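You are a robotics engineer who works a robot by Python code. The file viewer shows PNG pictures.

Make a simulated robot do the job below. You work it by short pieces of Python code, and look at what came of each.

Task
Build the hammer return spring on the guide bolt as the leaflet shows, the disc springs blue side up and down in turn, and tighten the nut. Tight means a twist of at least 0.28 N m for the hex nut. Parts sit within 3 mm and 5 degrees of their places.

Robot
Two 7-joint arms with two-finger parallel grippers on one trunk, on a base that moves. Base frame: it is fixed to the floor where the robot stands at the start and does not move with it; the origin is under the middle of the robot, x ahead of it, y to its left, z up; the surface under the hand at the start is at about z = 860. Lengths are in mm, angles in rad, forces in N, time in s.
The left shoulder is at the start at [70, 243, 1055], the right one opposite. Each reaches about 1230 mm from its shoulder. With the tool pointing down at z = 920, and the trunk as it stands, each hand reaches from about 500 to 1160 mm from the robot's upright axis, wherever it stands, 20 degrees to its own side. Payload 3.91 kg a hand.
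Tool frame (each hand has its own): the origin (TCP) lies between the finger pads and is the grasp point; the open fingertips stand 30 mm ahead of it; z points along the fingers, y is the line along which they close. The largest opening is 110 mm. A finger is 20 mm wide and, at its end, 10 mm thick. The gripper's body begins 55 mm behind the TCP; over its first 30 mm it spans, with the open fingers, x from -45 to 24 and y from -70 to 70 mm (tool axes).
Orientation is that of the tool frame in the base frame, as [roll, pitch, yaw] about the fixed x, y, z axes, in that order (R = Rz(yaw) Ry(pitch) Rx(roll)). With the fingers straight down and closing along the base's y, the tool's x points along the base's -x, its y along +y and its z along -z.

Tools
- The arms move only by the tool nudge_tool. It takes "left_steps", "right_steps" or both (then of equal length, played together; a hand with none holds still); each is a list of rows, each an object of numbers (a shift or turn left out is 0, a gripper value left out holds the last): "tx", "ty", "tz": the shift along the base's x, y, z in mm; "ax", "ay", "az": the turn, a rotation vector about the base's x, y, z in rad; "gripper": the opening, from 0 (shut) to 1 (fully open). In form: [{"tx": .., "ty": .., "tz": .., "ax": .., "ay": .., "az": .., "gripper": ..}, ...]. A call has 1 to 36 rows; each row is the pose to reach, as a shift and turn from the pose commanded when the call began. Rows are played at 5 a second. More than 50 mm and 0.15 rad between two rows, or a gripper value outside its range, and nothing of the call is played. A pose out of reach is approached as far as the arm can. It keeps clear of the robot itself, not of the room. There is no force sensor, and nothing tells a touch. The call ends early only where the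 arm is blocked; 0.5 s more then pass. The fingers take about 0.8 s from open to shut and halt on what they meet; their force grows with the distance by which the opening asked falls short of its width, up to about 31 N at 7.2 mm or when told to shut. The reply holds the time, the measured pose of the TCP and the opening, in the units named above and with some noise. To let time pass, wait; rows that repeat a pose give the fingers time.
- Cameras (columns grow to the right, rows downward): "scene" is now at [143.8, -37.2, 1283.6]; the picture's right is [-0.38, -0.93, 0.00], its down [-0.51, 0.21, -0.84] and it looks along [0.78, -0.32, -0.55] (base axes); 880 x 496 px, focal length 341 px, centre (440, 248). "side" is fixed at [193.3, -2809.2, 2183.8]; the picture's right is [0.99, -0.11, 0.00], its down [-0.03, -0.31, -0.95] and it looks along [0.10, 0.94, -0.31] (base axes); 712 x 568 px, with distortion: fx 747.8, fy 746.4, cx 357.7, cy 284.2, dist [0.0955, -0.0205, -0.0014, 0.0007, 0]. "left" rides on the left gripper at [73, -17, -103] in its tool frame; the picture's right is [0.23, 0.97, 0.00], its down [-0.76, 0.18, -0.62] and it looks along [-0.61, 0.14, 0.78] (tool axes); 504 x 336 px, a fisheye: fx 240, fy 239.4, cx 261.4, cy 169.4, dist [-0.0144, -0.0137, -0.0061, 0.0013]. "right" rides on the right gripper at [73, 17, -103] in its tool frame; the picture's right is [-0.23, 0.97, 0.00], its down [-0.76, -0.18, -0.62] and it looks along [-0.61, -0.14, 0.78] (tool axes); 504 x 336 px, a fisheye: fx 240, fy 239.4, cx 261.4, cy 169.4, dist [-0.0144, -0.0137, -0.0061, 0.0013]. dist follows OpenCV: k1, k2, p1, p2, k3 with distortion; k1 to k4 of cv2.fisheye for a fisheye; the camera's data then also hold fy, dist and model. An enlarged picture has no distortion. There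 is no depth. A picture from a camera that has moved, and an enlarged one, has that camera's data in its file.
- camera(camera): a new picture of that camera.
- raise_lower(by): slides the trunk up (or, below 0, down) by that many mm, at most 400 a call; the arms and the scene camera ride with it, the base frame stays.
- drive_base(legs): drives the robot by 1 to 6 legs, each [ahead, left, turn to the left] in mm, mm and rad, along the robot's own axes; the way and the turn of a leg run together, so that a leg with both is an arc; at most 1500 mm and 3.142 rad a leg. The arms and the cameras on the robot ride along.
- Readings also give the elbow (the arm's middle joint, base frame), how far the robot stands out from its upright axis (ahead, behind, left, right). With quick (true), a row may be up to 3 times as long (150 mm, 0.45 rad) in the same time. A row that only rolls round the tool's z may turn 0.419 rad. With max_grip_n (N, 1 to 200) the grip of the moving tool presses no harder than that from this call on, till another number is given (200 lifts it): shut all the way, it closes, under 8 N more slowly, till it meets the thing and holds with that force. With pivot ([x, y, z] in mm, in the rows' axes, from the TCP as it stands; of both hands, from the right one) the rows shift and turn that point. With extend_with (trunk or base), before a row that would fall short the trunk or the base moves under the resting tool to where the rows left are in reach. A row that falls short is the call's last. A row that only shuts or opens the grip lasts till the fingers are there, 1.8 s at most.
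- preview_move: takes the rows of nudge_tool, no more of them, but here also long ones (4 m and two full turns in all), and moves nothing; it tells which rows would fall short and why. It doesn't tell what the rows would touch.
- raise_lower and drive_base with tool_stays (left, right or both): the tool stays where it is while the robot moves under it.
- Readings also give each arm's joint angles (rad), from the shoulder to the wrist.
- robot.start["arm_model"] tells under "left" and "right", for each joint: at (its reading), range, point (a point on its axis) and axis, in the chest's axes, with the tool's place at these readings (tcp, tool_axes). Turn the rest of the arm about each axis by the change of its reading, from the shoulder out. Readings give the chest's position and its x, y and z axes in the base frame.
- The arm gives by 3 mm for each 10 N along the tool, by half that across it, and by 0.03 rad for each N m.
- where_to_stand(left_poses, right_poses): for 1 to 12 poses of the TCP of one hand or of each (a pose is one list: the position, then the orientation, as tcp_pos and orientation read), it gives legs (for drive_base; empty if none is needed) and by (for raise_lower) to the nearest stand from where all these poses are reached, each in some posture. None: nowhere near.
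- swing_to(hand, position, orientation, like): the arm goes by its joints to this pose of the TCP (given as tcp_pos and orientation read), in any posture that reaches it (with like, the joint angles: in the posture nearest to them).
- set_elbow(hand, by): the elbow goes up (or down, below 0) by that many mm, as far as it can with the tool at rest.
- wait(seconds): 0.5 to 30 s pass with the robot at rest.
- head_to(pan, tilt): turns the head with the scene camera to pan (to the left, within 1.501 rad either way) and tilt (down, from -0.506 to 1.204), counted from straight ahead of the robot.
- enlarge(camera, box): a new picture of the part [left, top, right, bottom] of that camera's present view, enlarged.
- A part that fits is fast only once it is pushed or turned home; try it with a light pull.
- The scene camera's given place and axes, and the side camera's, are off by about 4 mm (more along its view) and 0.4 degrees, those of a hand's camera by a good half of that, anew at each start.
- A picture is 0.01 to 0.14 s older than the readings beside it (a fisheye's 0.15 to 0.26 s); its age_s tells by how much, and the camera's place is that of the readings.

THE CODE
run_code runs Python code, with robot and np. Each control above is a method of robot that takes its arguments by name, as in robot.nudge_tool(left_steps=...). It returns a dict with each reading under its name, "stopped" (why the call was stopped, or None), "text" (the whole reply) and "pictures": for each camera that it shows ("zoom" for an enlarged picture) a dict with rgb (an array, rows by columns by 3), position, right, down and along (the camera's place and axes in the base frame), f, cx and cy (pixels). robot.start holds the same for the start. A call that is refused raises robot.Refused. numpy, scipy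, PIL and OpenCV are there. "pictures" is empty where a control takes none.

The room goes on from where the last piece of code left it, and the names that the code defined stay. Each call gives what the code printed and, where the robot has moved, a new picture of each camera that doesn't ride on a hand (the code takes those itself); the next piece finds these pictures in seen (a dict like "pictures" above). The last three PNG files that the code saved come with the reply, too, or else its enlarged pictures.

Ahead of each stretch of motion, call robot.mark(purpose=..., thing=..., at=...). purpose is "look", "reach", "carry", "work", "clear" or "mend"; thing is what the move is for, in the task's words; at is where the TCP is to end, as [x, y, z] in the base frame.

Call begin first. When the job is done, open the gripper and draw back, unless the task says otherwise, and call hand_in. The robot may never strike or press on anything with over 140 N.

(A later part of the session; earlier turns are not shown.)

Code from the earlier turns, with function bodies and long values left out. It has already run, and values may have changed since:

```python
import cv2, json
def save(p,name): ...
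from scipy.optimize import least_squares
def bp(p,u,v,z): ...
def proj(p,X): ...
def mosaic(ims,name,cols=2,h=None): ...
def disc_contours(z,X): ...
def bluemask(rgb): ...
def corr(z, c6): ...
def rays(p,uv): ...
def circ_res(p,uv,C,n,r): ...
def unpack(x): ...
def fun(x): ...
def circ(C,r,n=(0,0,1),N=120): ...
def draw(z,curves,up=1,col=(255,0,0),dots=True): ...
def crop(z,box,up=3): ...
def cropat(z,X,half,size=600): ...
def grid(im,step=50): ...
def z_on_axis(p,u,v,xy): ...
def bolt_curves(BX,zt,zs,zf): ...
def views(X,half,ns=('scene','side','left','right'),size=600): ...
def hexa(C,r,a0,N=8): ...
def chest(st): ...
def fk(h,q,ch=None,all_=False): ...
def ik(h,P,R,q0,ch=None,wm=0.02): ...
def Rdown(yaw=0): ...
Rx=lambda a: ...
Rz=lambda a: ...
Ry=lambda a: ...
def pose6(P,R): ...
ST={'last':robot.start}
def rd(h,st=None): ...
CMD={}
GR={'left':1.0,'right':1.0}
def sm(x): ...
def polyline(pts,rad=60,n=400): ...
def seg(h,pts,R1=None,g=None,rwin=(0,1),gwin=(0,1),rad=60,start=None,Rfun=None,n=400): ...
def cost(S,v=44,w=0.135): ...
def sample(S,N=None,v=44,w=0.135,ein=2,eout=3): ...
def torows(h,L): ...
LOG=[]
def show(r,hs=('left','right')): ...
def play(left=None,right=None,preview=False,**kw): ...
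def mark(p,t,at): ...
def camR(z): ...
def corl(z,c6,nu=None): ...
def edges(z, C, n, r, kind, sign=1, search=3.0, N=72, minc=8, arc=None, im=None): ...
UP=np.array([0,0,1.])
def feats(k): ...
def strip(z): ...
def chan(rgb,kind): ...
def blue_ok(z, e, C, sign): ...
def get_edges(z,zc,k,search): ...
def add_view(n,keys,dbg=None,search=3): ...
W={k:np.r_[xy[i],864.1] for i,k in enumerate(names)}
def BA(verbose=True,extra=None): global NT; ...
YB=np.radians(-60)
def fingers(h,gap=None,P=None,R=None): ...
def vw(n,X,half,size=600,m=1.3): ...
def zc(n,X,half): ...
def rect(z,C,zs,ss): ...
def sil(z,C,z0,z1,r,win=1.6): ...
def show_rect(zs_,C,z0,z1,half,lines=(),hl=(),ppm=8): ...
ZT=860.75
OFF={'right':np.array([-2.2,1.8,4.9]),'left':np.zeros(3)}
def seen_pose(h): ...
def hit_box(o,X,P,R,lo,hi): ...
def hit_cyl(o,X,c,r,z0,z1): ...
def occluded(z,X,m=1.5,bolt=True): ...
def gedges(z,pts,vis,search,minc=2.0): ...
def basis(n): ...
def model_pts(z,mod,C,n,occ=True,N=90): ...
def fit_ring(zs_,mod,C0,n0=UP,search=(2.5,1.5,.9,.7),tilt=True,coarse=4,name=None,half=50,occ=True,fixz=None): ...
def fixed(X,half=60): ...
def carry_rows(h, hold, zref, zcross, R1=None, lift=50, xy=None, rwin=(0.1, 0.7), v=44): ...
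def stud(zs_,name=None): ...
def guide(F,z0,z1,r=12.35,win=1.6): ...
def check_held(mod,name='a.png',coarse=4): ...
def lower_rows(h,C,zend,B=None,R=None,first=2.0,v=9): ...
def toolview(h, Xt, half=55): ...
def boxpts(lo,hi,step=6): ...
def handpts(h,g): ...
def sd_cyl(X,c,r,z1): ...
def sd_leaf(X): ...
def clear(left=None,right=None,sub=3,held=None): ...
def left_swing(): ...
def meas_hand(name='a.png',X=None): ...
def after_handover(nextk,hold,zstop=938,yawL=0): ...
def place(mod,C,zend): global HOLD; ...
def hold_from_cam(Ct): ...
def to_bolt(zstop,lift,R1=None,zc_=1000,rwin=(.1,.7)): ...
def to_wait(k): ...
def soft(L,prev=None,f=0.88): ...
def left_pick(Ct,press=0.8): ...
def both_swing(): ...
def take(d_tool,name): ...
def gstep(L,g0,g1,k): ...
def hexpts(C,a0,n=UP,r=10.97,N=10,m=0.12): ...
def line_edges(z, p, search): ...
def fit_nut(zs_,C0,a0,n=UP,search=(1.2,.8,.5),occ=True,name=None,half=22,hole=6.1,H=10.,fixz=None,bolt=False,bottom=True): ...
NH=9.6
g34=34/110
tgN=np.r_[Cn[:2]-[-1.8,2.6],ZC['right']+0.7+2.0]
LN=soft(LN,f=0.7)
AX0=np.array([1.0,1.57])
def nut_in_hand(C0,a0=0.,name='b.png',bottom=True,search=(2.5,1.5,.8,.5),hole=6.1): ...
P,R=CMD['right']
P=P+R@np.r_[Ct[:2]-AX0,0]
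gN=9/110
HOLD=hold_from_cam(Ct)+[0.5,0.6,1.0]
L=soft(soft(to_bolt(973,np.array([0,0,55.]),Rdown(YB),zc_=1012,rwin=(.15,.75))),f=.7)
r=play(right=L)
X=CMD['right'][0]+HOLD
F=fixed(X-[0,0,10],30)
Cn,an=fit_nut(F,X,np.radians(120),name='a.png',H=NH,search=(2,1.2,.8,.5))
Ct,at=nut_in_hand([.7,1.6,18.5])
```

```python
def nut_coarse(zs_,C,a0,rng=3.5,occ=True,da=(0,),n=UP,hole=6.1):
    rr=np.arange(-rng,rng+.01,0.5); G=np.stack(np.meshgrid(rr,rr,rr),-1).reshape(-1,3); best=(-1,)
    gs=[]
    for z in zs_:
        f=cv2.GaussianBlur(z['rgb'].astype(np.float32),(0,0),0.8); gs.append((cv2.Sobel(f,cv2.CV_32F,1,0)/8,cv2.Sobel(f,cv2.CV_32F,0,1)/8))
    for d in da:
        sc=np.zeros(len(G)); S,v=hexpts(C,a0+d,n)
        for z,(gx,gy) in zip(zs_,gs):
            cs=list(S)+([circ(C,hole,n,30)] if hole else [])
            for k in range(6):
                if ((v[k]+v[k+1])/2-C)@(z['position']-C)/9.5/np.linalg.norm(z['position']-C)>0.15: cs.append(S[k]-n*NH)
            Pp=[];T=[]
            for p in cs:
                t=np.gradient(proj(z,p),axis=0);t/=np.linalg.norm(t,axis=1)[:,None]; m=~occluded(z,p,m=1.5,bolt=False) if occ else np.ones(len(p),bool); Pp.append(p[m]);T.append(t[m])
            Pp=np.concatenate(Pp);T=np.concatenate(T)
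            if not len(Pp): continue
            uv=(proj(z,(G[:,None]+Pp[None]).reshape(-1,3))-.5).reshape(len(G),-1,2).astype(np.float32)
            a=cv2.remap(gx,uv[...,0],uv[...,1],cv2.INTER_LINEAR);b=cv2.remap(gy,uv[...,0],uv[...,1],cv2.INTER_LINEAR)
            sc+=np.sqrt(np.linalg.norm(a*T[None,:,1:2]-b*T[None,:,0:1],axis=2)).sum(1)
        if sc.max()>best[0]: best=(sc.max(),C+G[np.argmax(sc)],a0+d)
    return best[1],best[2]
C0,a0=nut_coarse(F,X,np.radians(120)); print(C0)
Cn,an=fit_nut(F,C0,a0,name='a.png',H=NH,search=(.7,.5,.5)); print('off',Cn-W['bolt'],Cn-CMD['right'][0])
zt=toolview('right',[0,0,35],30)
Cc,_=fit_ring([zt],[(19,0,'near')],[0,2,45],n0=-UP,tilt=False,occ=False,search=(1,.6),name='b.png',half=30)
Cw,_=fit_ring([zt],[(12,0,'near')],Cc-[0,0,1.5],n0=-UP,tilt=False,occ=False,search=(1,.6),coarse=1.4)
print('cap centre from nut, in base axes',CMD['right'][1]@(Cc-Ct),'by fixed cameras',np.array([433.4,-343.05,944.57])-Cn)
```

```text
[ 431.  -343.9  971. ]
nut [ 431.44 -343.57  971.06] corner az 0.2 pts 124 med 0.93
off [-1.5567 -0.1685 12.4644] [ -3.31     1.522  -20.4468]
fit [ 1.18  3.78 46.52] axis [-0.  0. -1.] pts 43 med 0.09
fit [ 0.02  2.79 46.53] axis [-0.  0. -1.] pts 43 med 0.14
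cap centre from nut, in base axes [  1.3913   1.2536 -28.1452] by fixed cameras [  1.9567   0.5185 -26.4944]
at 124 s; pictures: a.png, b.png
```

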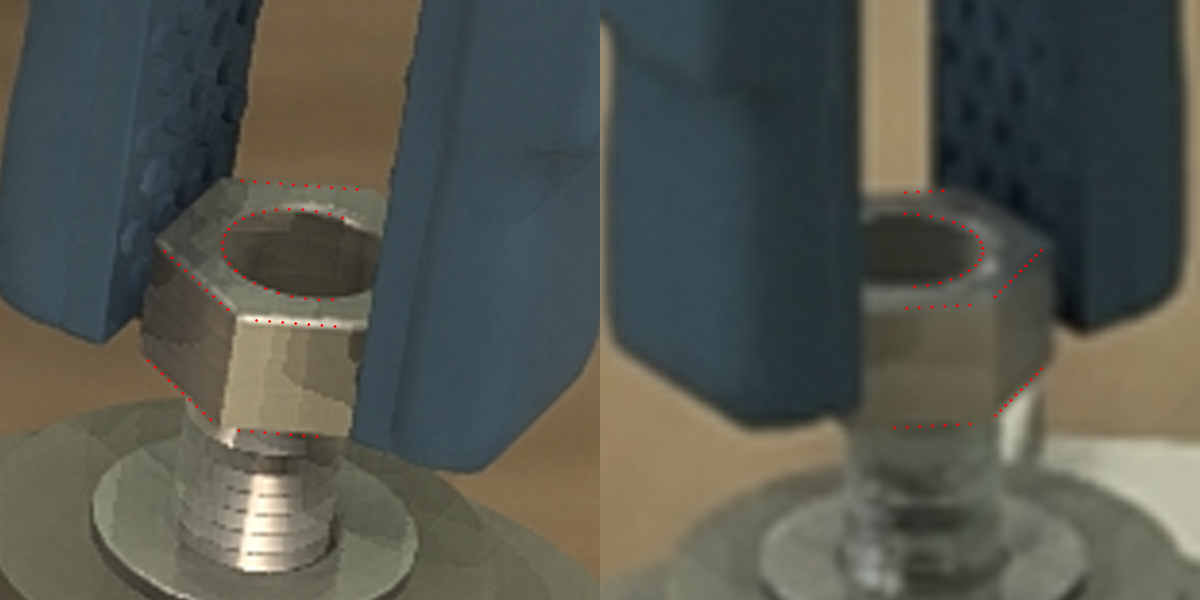

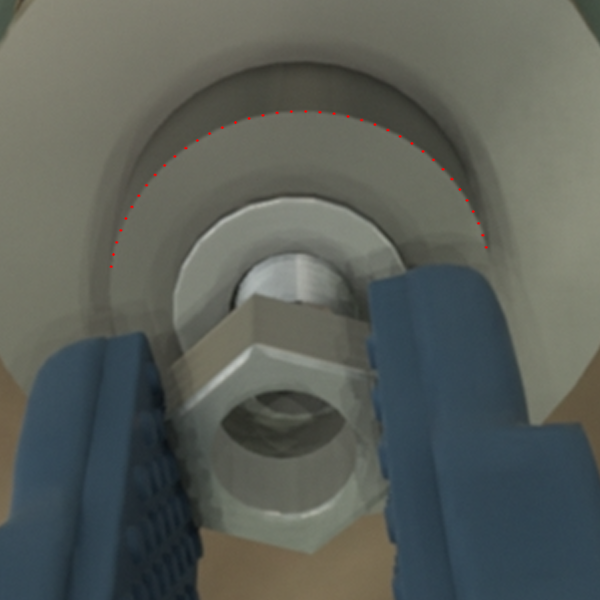

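```python
P,R=CMD['right']; HOLD=Cn-P; d=np.array([1.5,0.3,0])
mark('work','hex nut',P+d-[0,0,5.8])
r=play(right=[(P+d-[0,0,1.2],R,gN),(P+d-[0,0,3.2],R,gN),(P+d-[0,0,5.2],R,gN),(P+d-[0,0,5.8],R,gN)])
def nut_world(X,a0,name='a.png',rng=2.5,da=(0,),hole=6.1):
    F=fixed(X-[0,0,8],30); C0,a0=nut_coarse(F,X,a0,rng,da=da,hole=hole)
    C,a=fit_nut(F,C0,a0,name=name,H=NH,search=(.7,.5,.5),hole=hole); print('off',(C-W['bolt']).round(2),'held-cmd',(C-CMD['right'][0]).round(2)); return C,a
Cn,an=nut_world(CMD['right'][0]+HOLD,np.radians(120))
Ct,at=nut_in_hand([.7,1.6,18.5])
```

```text
rows 4
right pos [ 435.2 -344.3  985.9] err [-1.1  0.5  0.2] rot err [-0.8  1.4 -1.4] gap 18.3 q [ 2.31  1.23 -2.1   2.3  -1.3   1.55 -1.1 ] elb [124.1, -742.6, 1181.5]
t 125.7 stopped None chest [-104.8, -0.8, 1055.3]
nut [ 433.46 -343.17  965.54] corner az 3.3 pts 119 med 0.85
off [0.46 0.23 6.94] held-cmd [ -2.79   1.62 -20.18]
nut [ 0.73  1.92 18.48] corner az 59.3 pts 110 med 0.65
at 126 s; pictures: scene, side, a.png, b.png
```

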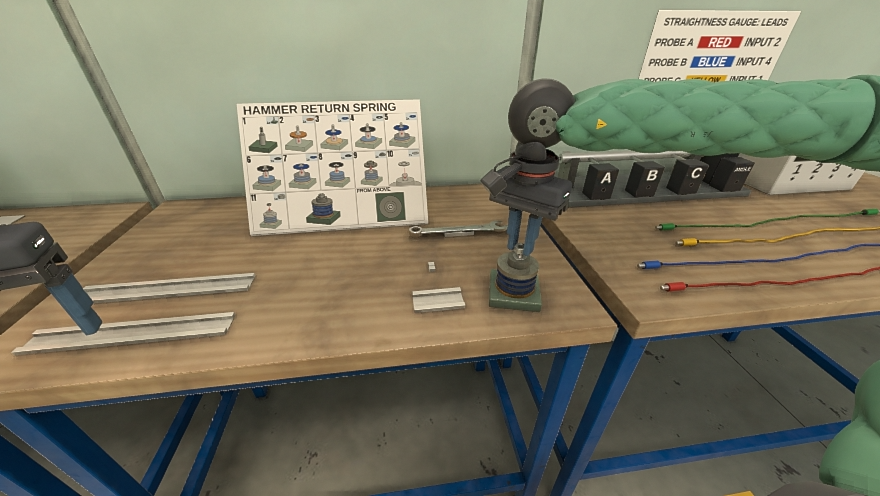

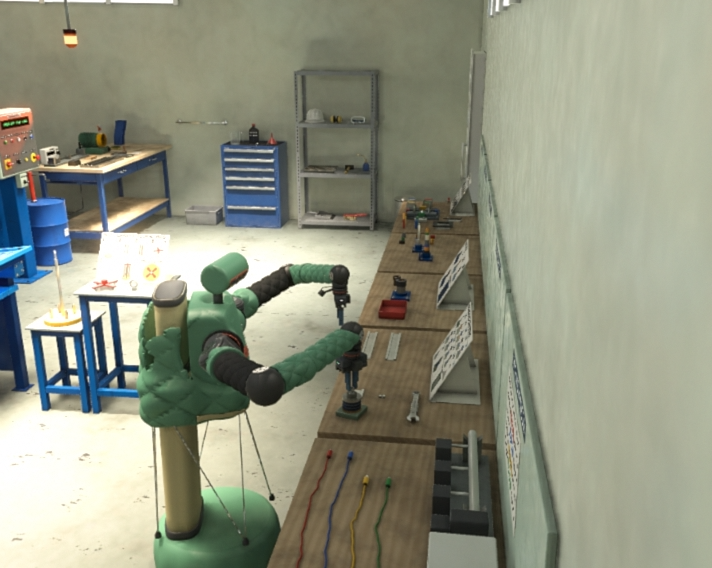

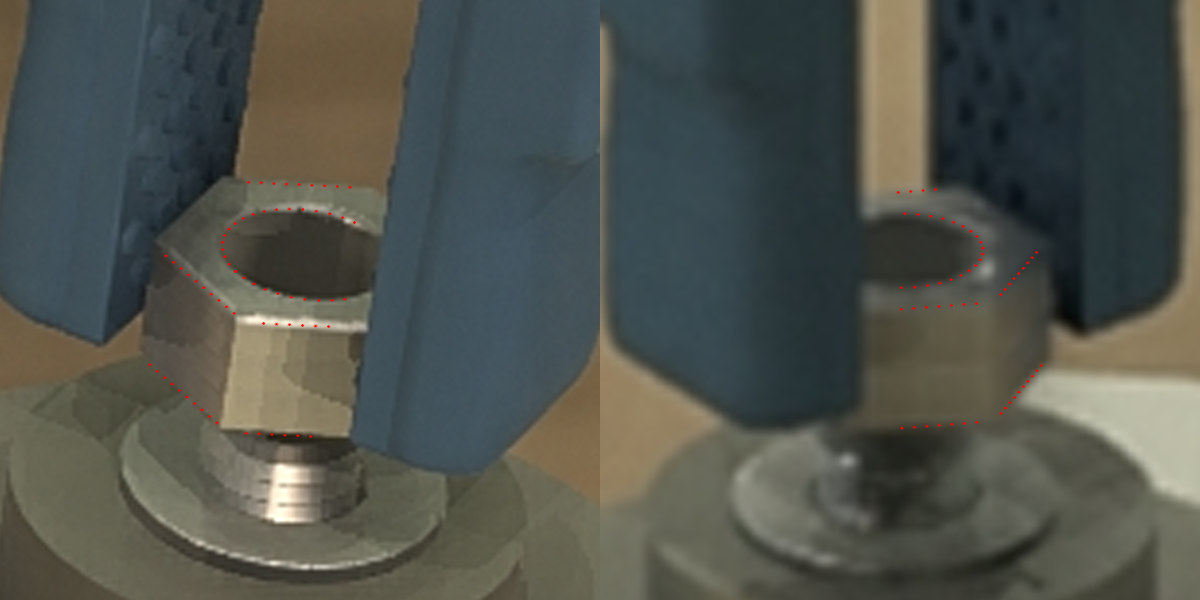

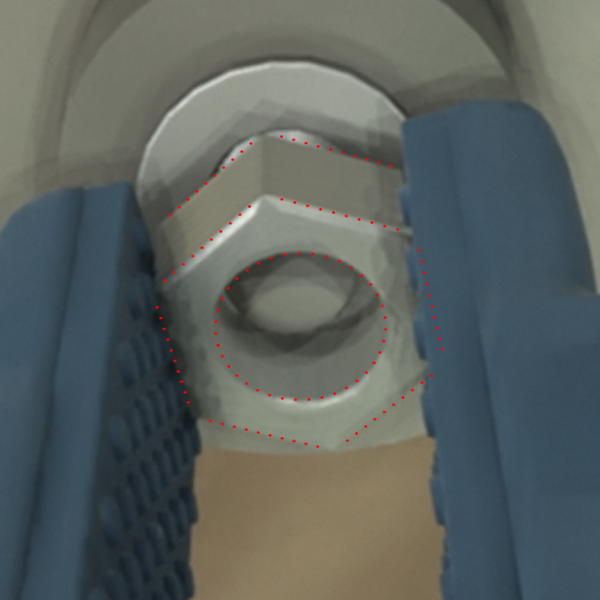

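```python
def roll(h,seq,**kw):
    # seq: (turn about z, shift xyz, gripper), all counted from the present commanded pose
    rows=[];g=GR[h]
    for a,d,gg in seq:
        row=dict(tx=float(d[0]),ty=float(d[1]),tz=float(d[2]),az=float(a))
        if abs(gg-g)>1e-6: row['gripper']=float(gg); g=gg
        rows.append(row)
    r=robot.nudge_tool(**{h+'_steps':rows},**kw); ST['last']=r
    a,d,gg=seq[-1]; CMD[h]=(CMD[h][0]+np.array(d),Rz(a)@CMD[h][1]); GR[h]=gg
    LOG.append((r['time'],dict(CMD),{k:v for k,v in r.items() if k!='pictures'}))
    print('rows',len(rows)); show(r,[h])
    if r['stopped']: print(r['text'])
    return r
def ramp(tot,w=0.40,e=1):
    N=1
    while True:
        k=np.arange(N);p=np.minimum(1,np.minimum((k+1)/(e+1),(N-k)/(e+1)))
        if p.sum()*w>=abs(tot): return np.cumsum(p)/p.sum()*tot
        N+=1
PITCH=1.75
d0=np.array([-0.35,-0.2,-1.5])
seq=[(0,d0,gN)]+[(a,d0+[0,0,a/(2*np.pi)*PITCH],gN) for a in ramp(-np.radians(210),0.28,2)]
mark('work','hex nut',CMD['right'][0]+seq[-1][1])
try: r=roll('right',seq); print('feed accepted')
except robot.Refused as e: print('refused',e)
```

```text
rows 17
right pos [ 436.7 -345.5  984.9] err [ 0.8 -0.5  1.7] rot err [-2.   2.6 -2.2] gap 18.3 q [ 2.36  1.23 -2.16  2.3  -1.29  1.53  2.56] elb [123.0, -743.0, 1191.5]
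t 129.4 stopped None chest [-103.0, -0.5, 1052.9]
feed accepted
at 129 s; pictures: scene, side
```

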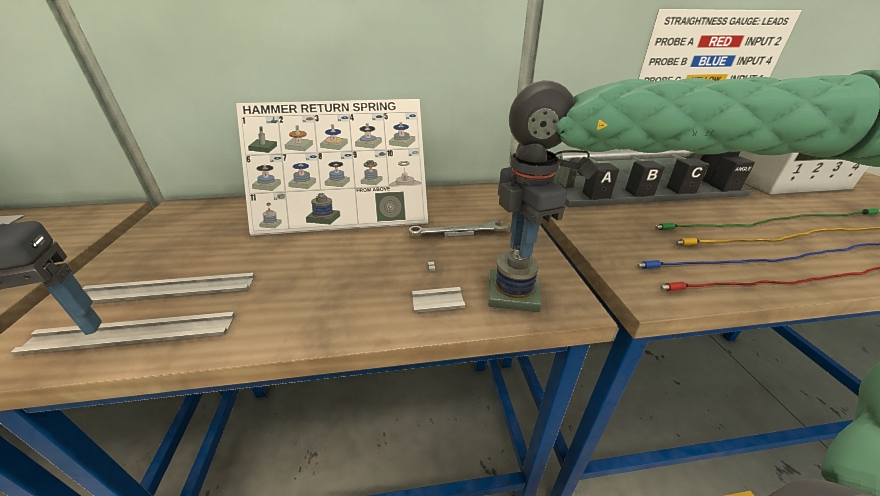

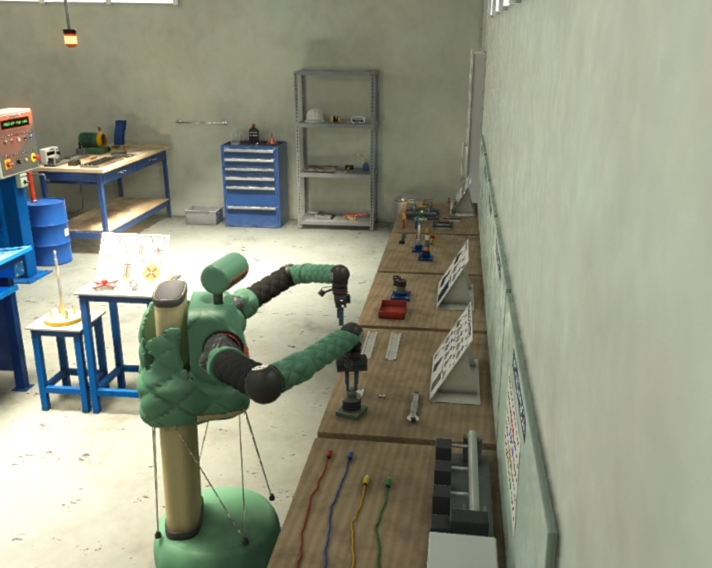

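```python
OFF['right']=np.array([-2.9,1.6,2.0])
Cn,an=nut_world(np.array([433,-343.4,964.3]),np.radians(90),rng=2)
Ct,at=nut_in_hand([.7,1.6,18.5])
def stud_in_hand(Ct,zguess,name='c.png'):
    zt=toolview('right',Ct,25)
    C,_=fit_ring([zt],[(5.0,0,'far')],np.r_[Ct[:2],zguess],n0=-UP,tilt=False,occ=False,search=(.8,.5),coarse=0,name=name,half=15); return C
F=fixed([433,-343,935],50); C,n=fit_ring(F,[(19,0,'near'),(36,-14,'near'),(36,-22,'near')],[433.44,-343.09,944.55],coarse=0,tilt=False,search=(1,.6))
```

```text
nut [ 432.94 -342.9   961.82] corner az 30.3 pts 108 med 0.62
off [-0.06  0.5   3.22] held-cmd [ -2.96   2.09 -21.37]
nut [-1.02  1.71 22.04] corner az 59.1 pts 101 med 0.52
fit [ 433.46 -342.51  944.59] axis [0. 0. 1.] pts 249 med 0.25
at 129 s; pictures: a.png, b.png
```

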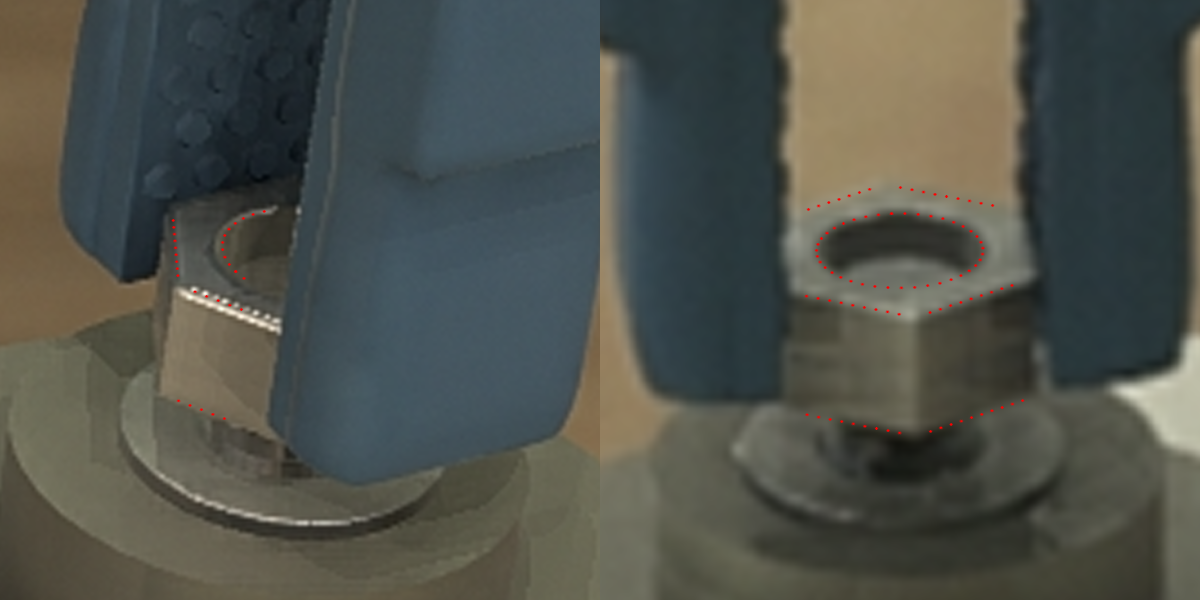

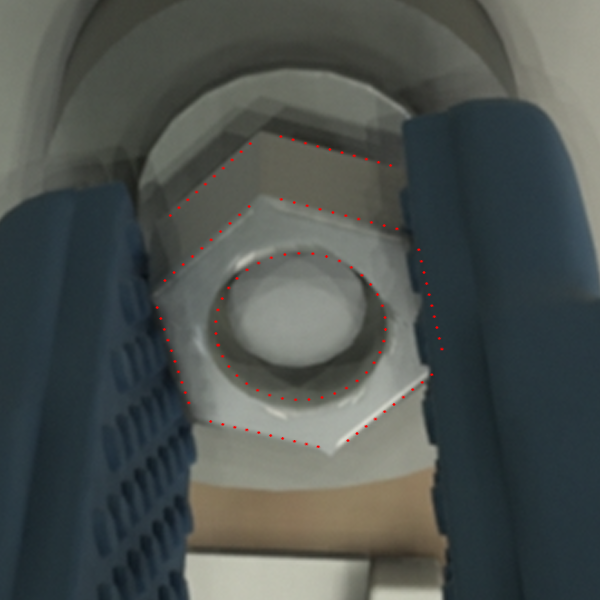

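```python
g29=29/110
seq=[(0,np.zeros(3),g29)]+[(a,np.zeros(3),g29) for a in ramp(np.radians(300),0.41,1)]
mark('reach','hex nut (new grip for the next turn)',CMD['right'][0])
r=roll('right',seq)
Cn2,an=nut_world(np.array([433,-343.2,961.5]),np.radians(90),rng=2.5)
Ct,at=nut_in_hand([.7,1.6,19.5])
```

```text
rows 15
right pos [ 437.  -344.   985.2] err [1.1 1.  2. ] rot err [3.6 0.9 1. ] gap 29.3 q [ 2.15  1.26 -1.93  2.29 -1.32  1.6  -2.66] elb [131.7, -743.6, 1153.8]
t 133.1 stopped None chest [-103.9, -0.5, 1054.0]
nut [ 433.07 -342.55  961.91] corner az 29.9 pts 72 med 0.55
off [0.07 0.85 3.31] held-cmd [ -2.84   2.44 -21.28]
nut [ 0.5   1.18 23.96] corner az 58.2 pts 114 med 0.54
at 133 s; pictures: scene, side, a.png, b.png
```

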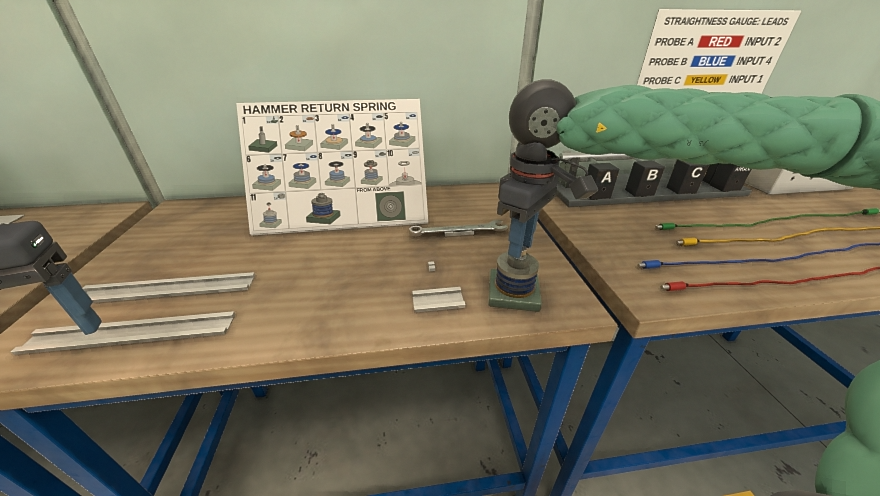

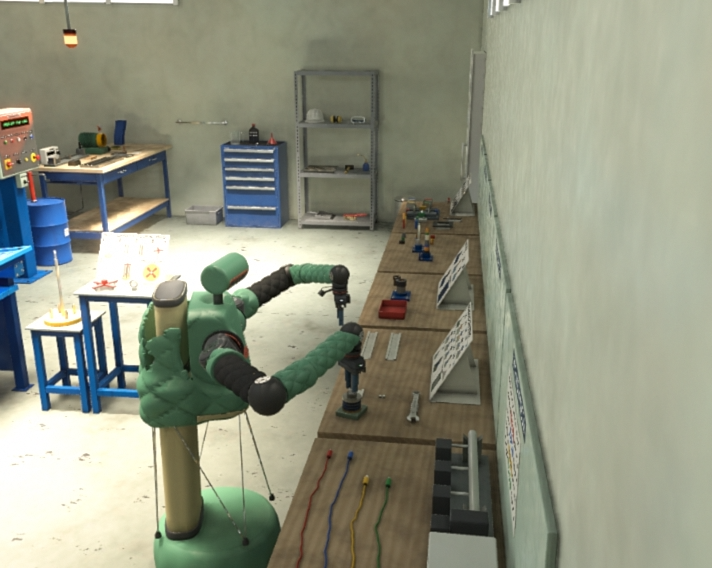

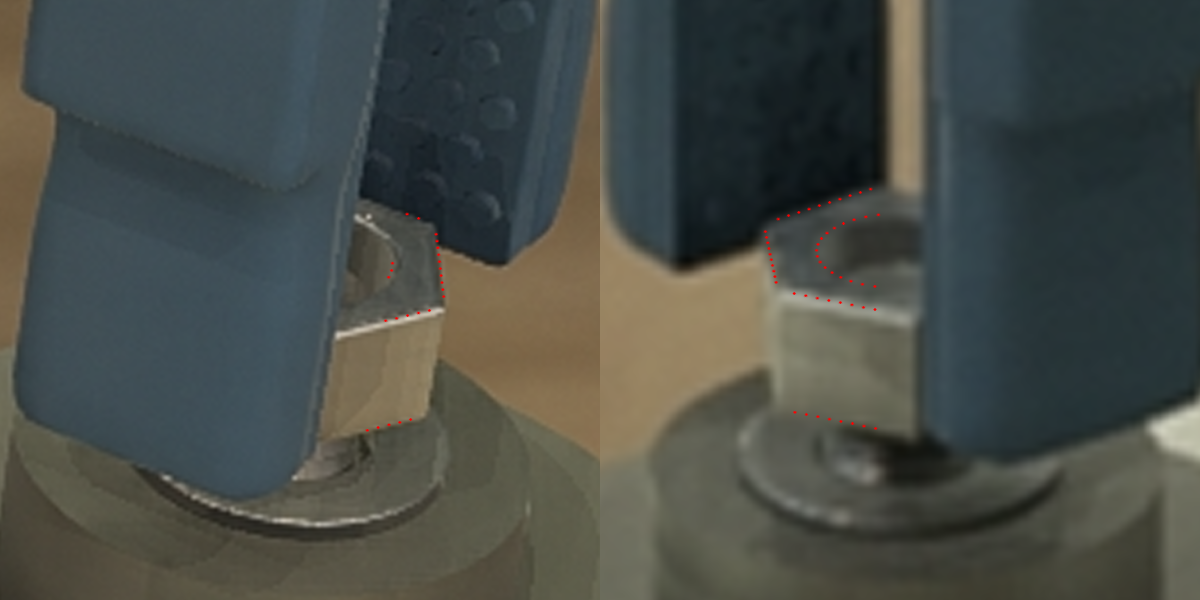

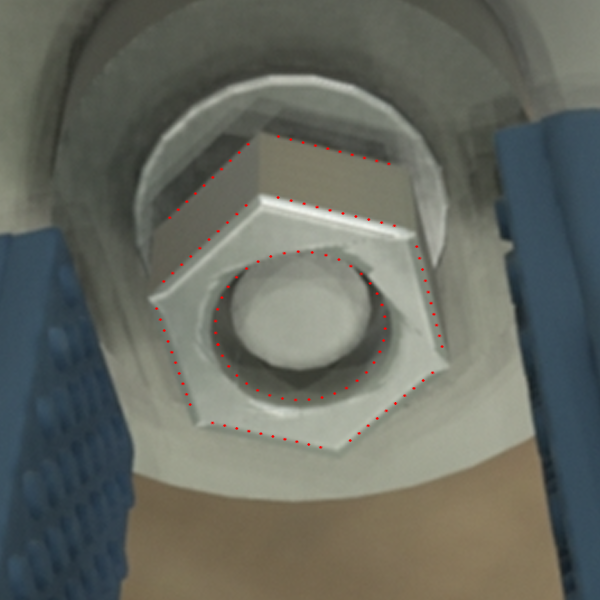

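```python
V=[vw(n_,Cn2-[0,0,4],25,700) for n_ in('scene','side')]
P,R=CMD['right']; ims=[]
for zt_ in(953.9,):
    Pp=np.r_[Cn2[:2],zt_+30]
    ims+=[grid(draw(v,fingers('right',30.5,Pp,R))) for v in V]
mosaic(ims,'a.png'); print(P+OFF['right']-[0,0,30])
```

```text
[ 433.0033 -343.3904  955.1903]
at 133 s; pictures: a.png
```

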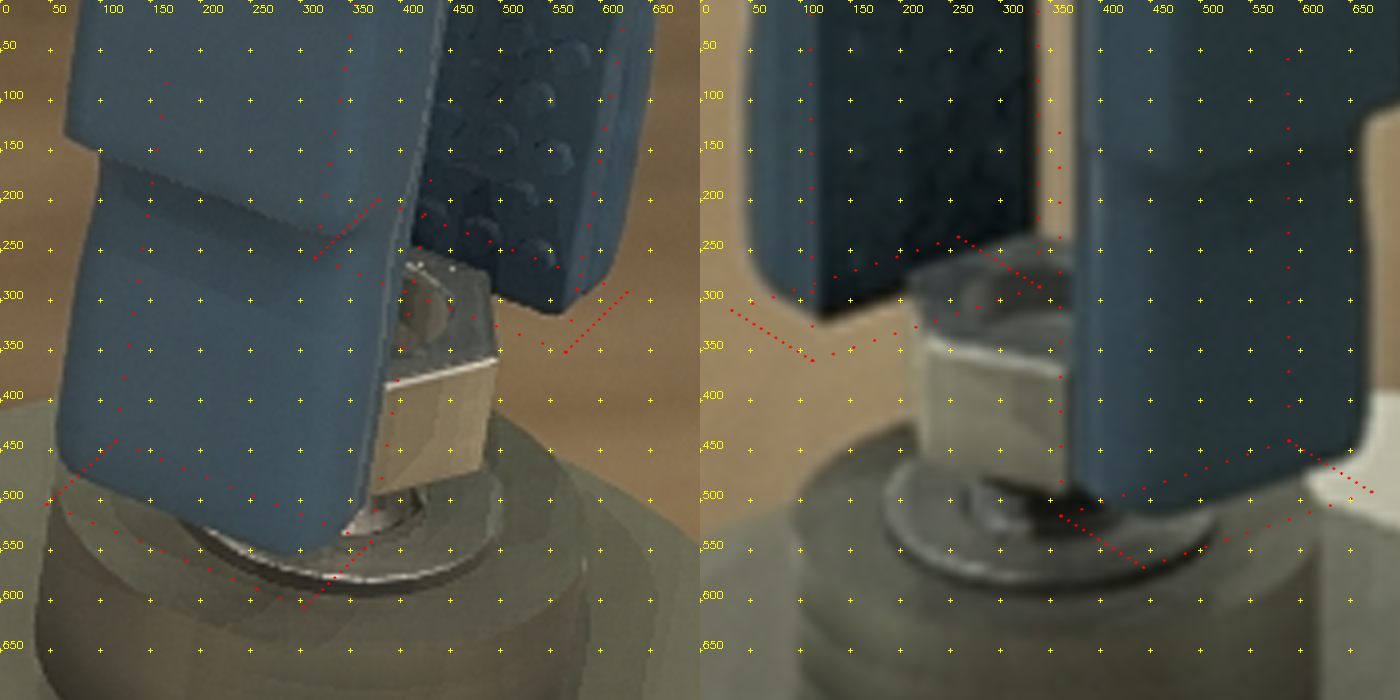

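```python
d0=np.array([-0.6,-0.1,-2.5]); tot=-np.radians(300)
seq=[(0,d0,g29),(0,d0,gN)]+[(a,d0+[0,0,-3.0*a/tot],gN) for a in ramp(tot,0.36,1)]
mark('work','hex nut',CMD['right'][0]+seq[-1][1])
r=roll('right',seq)
Cn3,an=nut_world(np.array([433,-342.8,958.8]),np.radians(90),rng=3)
save(cropat(toolview('right',[1,1.6,19],25),[1,1.6,23],22),'b.png')
```

```text
rows 18
right pos [ 435.9 -343.   982.7] err [0.6 2.1 5. ] rot err [-3.  -0.6 -2.2] gap 18.3 q [ 2.36  1.22 -2.18  2.3  -1.29  1.52  2.56] elb [121.8, -738.9, 1191.1]
t 137.3 stopped None chest [-104.0, -0.6, 1053.5]
nut [ 432.97 -342.94  960.34] corner az 28.9 pts 107 med 0.44
off [-0.03  0.46  1.74] held-cmd [ -2.33   2.15 -17.35]
at 137 s; pictures: scene, side, a.png, b.png
```

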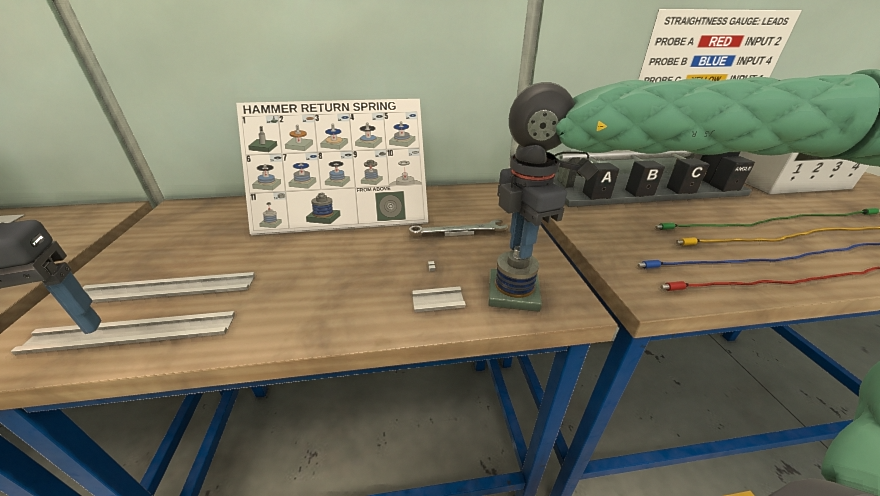

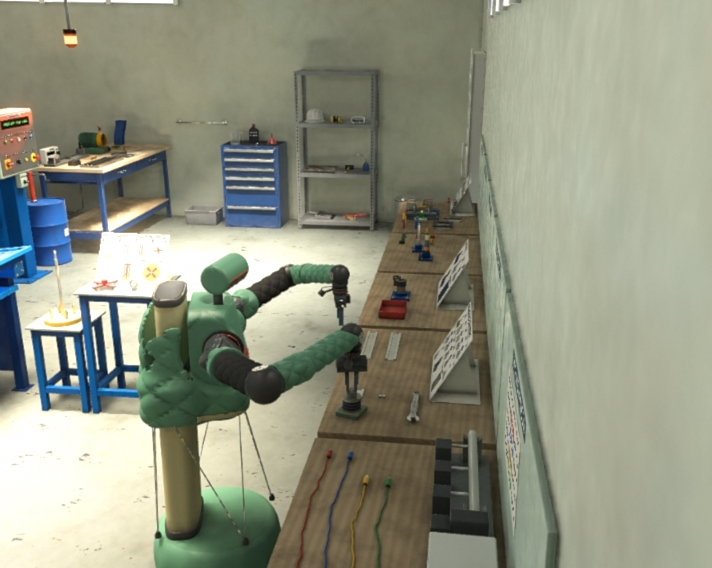

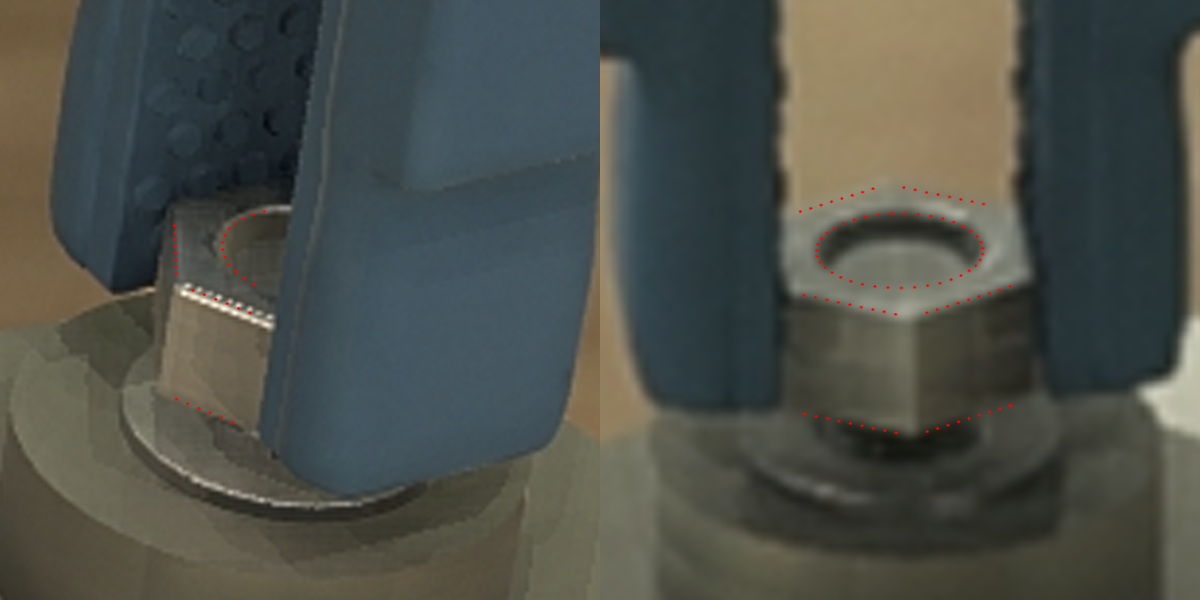

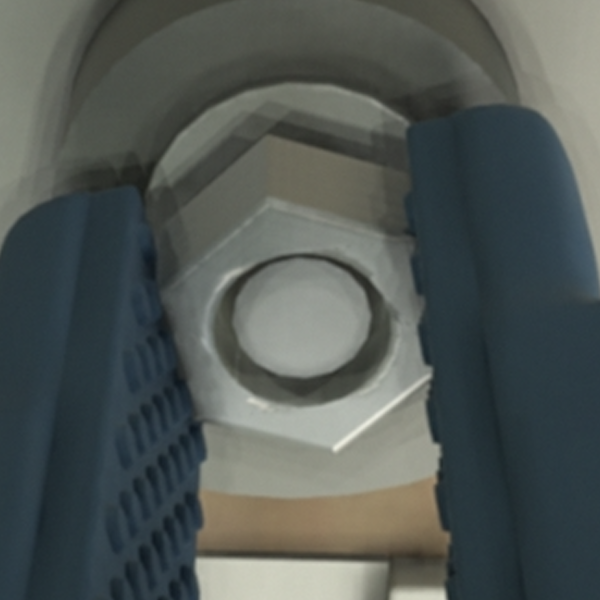

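```python
W['bolt']=np.array([433.0,-342.9,958.55])
def cycle(ztop,turn=300,back=300,dxy=(0,0),w=0.38,feed=None):
    P=CMD['right'][0]; d=np.array([dxy[0],dxy[1],ztop+18.9-P[2]]); b=np.radians(back); t=np.radians(turn)
    feed=(PITCH*turn/360-0.3) if feed is None else feed
    seq=[(0,np.zeros(3),g29)]+[(a,d*min(1,3*a/b),g29) for a in ramp(b,0.41,1)]+[(b,d,gN)]
    seq+=[(b-a,d-[0,0,feed*a/t],gN) for a in ramp(t,w,1)]
    mark('work','hex nut',P+seq[-1][1]); return roll('right',seq)
r=cycle(960.35)
Cn,an=nut_world(np.array([433,-342.9,958.9]),np.radians(90),rng=1.5,name=None)
assert abs(Cn[2]-958.9)<0.5 and r['right_finger_gap']<19
r=cycle(Cn[2])
Cn,an=nut_world(np.array([433,-342.9,957.4]),np.radians(90),rng=1.5,hole=0)
save(cropat(toolview('right',[1,1.6,19],25),[1,1.6,23],22),'b.png')
```

```text
rows 31
right pos [ 435.1 -343.6  979.9] err [-0.2  1.5  1.8] rot err [-1.   1.6 -2.2] gap 18.3 q [ 2.36  1.22 -2.18  2.3  -1.29  1.52  2.56] elb [125.0, -740.3, 1188.8]
t 144.7 stopped None chest [-103.6, -0.6, 1052.6]
nut [ 433.16 -342.84  958.84] corner az 27.9 pts 120 med 1.0
off [0.16 0.06 0.29] held-cmd [ -2.14   2.25 -19.26]
rows 31
right pos [ 437.1 -343.6  979.7] err [1.8 1.5 3.1] rot err [ 2.   3.6 -4.2] gap 18.3 q [ 2.34  1.23 -2.16  2.3  -1.3   1.52  2.56] elb [125.3, -741.2, 1184.5]
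t 152.3 stopped None chest [-104.2, 0.4, 1055.0]
nut [ 432.63 -342.68  957.24] corner az 29.0 pts 74 med 0.5
off [-0.37  0.22 -1.31] held-cmd [ -2.67   2.41 -19.34]
at 152 s; pictures: scene, side, a.png, b.png
```

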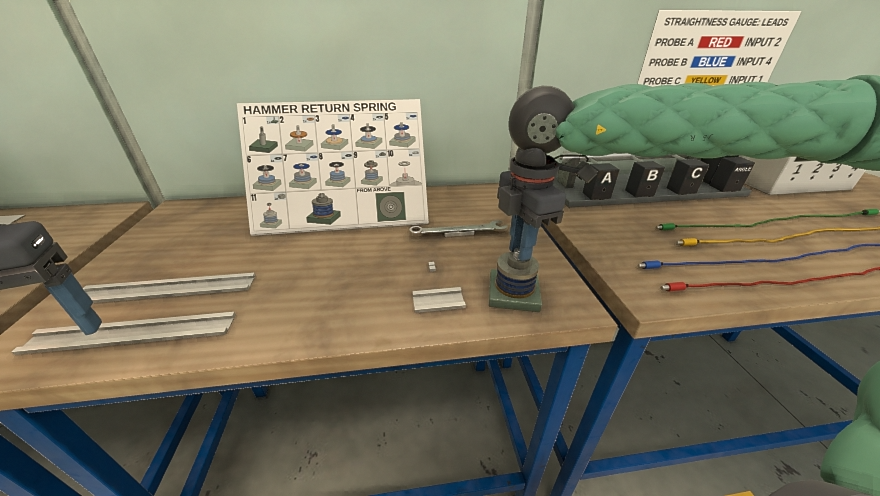

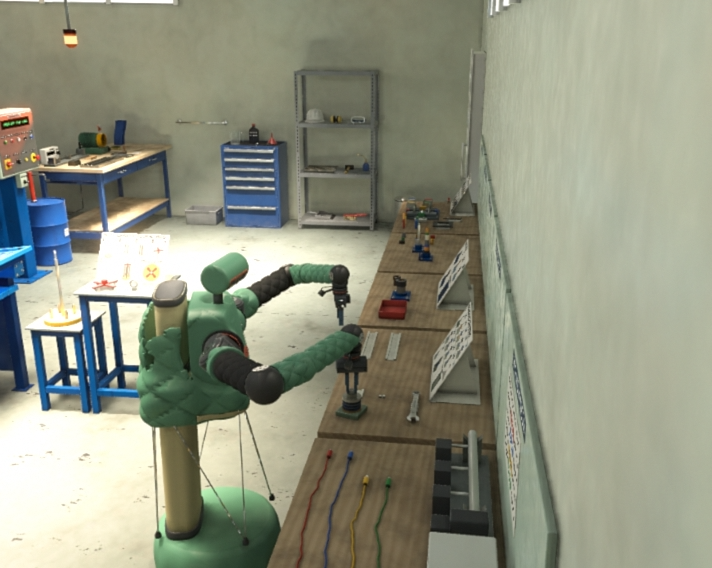

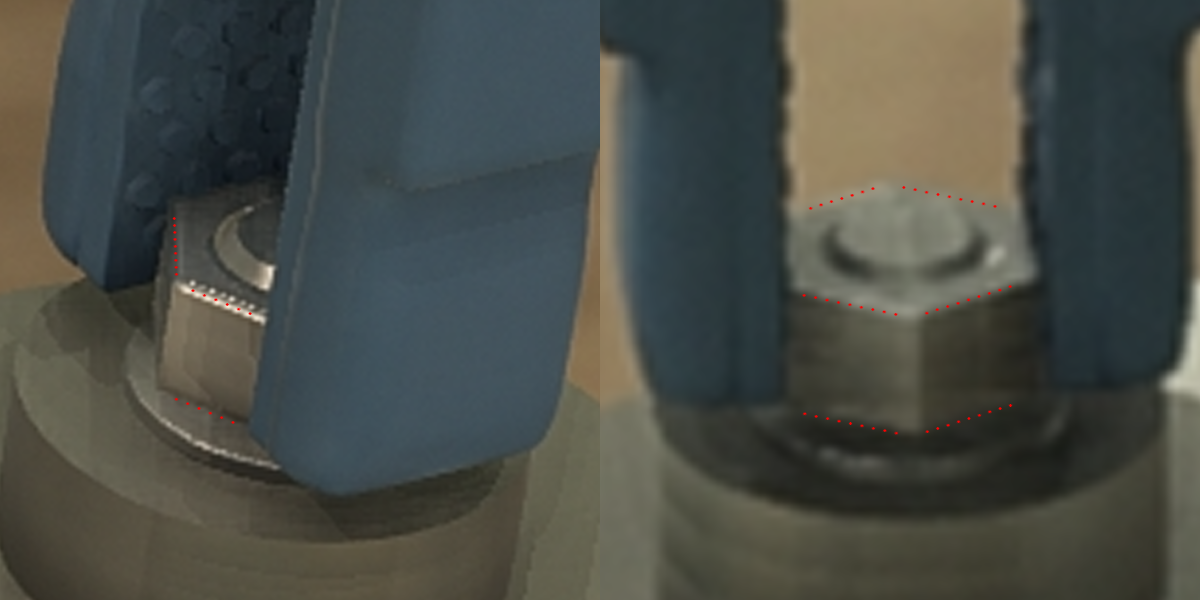

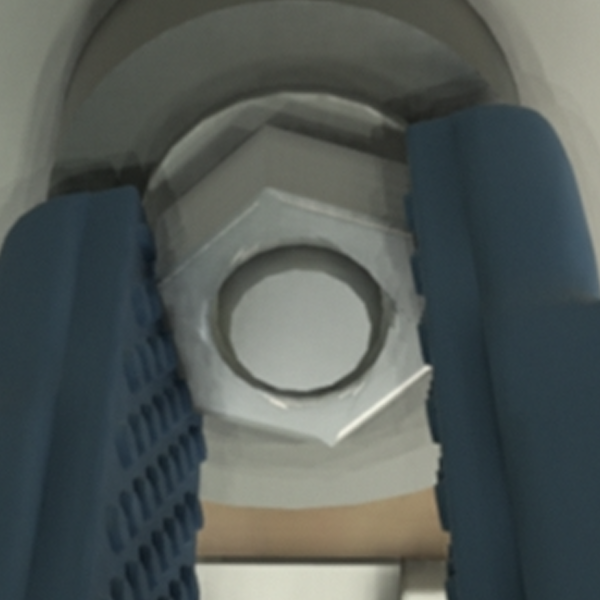

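```python
def sq(C,a,h,N=14,m=.12):
    v=[np.array(C)+h*np.sqrt(2)*np.array([np.cos(a+np.pi/4+k*np.pi/2),np.sin(a+np.pi/4+k*np.pi/2),0]) for k in range(5)]
    return [np.linspace(v[k]+(v[k+1]-v[k])*m,v[k+1]-(v[k+1]-v[k])*m,N) for k in range(4)],v
F=fixed([433,-343,890],75); V=[cropat(z,[433,-343,885],78,850) for z in F]
mosaic([grid(v) for v in V],'a.png')
```

```text
at 152 s; pictures: a.png
```

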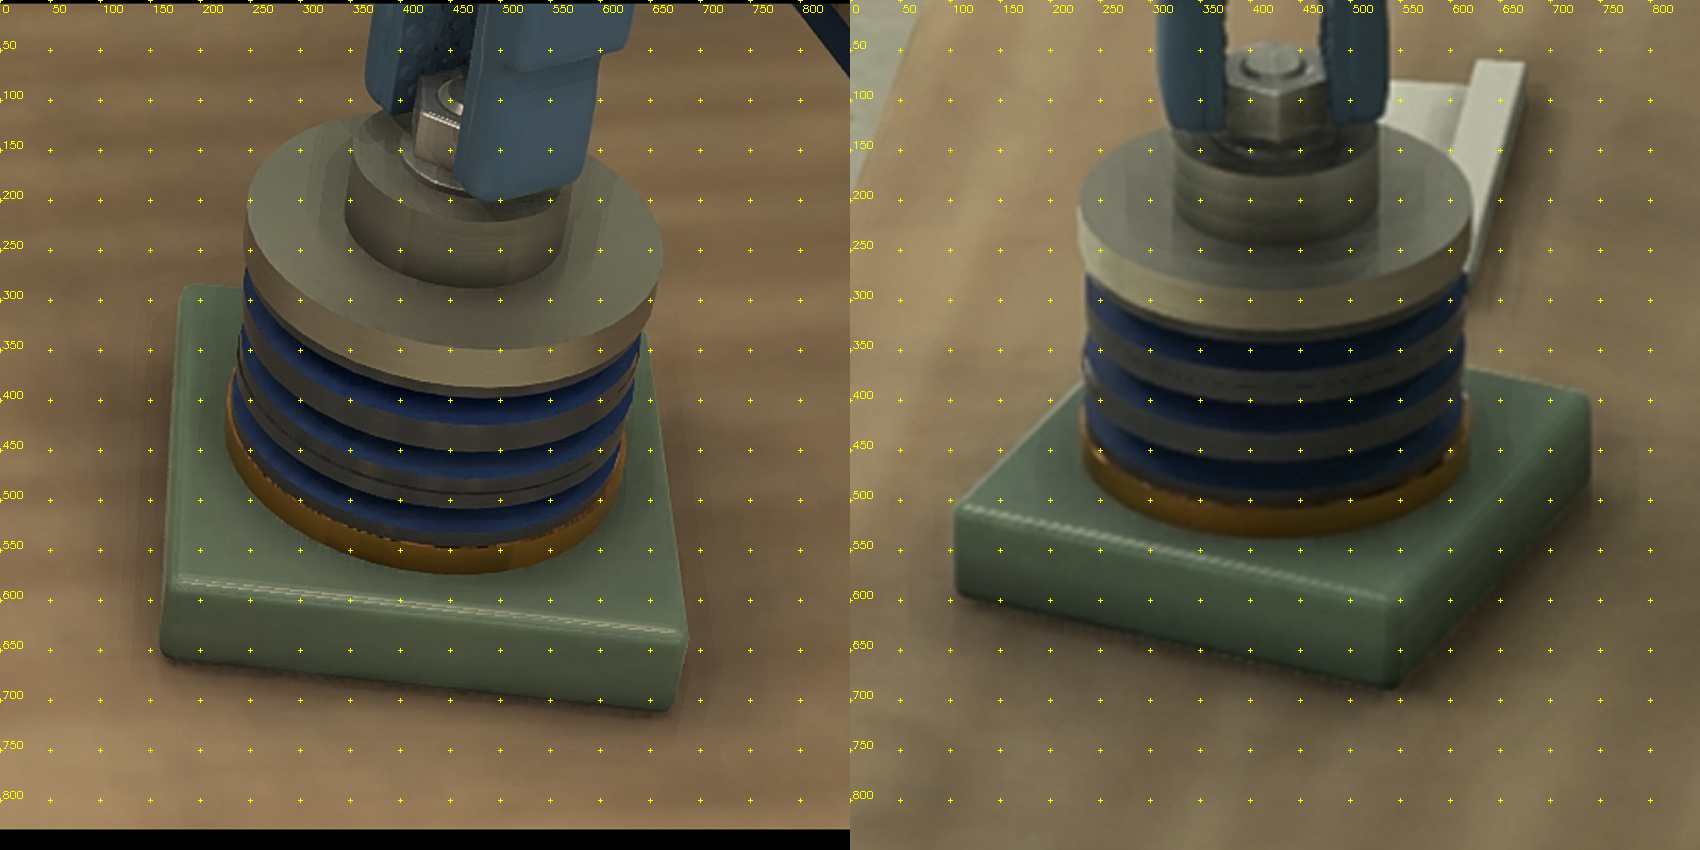

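```python
pts=[bp(V[0],180,660,ZT),bp(V[0],650,710,ZT),bp(V[1],120,601,ZT),bp(V[1],530,688,ZT),bp(V[1],560,678,ZT),bp(V[1],730,490,ZT)]
for i in(0,2,4):
    d=pts[i+1]-pts[i];d/=np.linalg.norm(d);print(np.degrees(np.arctan2(d[1],d[0])),np.cross(d,pts[i]-np.r_[W['bolt'][:2],ZT])[2])
def base_pose(x0,name=None):
    F=fixed([433,-343,885],75); x=np.array(x0,float)
    def segs(z,x):
        S,v=sq([x[0],x[1],ZT],x[2],x[3]);out=[]
        for k in range(4):
            m=(v[k]+v[k+1])/2-np.r_[x[:2],ZT]; c=m@(z['position']-v[k])/np.linalg.norm(m)/np.linalg.norm(z['position']-v[k])
            if c>0.1: out.append((k,0,S[k]))
            else:
                p=S[k]+[0,0,19.5]; p=p[~hit_cyl(np.array(z['position']),p,x[:3],38,880,945)]
                if len(p)>2 and c<-0.03 and np.all(np.diff(np.linalg.norm(p-p[0],axis=1))<9): out.append((k,19.5,p))
        return out
    for s_ in(4,2,1):
        E=[]
        for z in F:
            for k,dz,p in segs(z,x):
                pp,vis=line_edges(z,p,s_); vis&=~occluded(z,pp,bolt=False); e=gedges(z,pp,vis,s_,1.0)
                if len(e): E.append((z,k,dz,e))
        def fun(x):
            S,v=sq([x[0],x[1],ZT],x[2],x[3]);o=[]
            for z,k,dz,e in E:
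                o_,dd=rays(z,e);m=np.cross(dd,v[k+1]-v[k]);m/=np.linalg.norm(m,axis=1)[:,None];o.append(m@(v[k]+[0,0,dz]-o_)/.3)
            return np.concatenate(o)
        x=least_squares(fun,x,loss='cauchy',x_scale=[1,1,.02,1]).x
    print('base',x[:2].round(2),'heading',round(np.degrees(x[2]),2),'half',round(x[3],2))
    if name: mosaic([draw(cropat({k:v for k,v in z.items() if k!='_f'},[433,-343,895],80,800),[p for _,_,p in segs(z,x)]) for z in F],name)
    return x
BP=base_pose([433,-342.9,np.radians(-33),45],'a.png')
```

```text
-120.43715969666631 -43.07424154382989
-29.777506570176094 -42.45745194535755
60.028043469416225 -43.252431868165985
base [ 434.27 -341.54] heading -30.51 half 45.81
at 152 s; pictures: a.png
```

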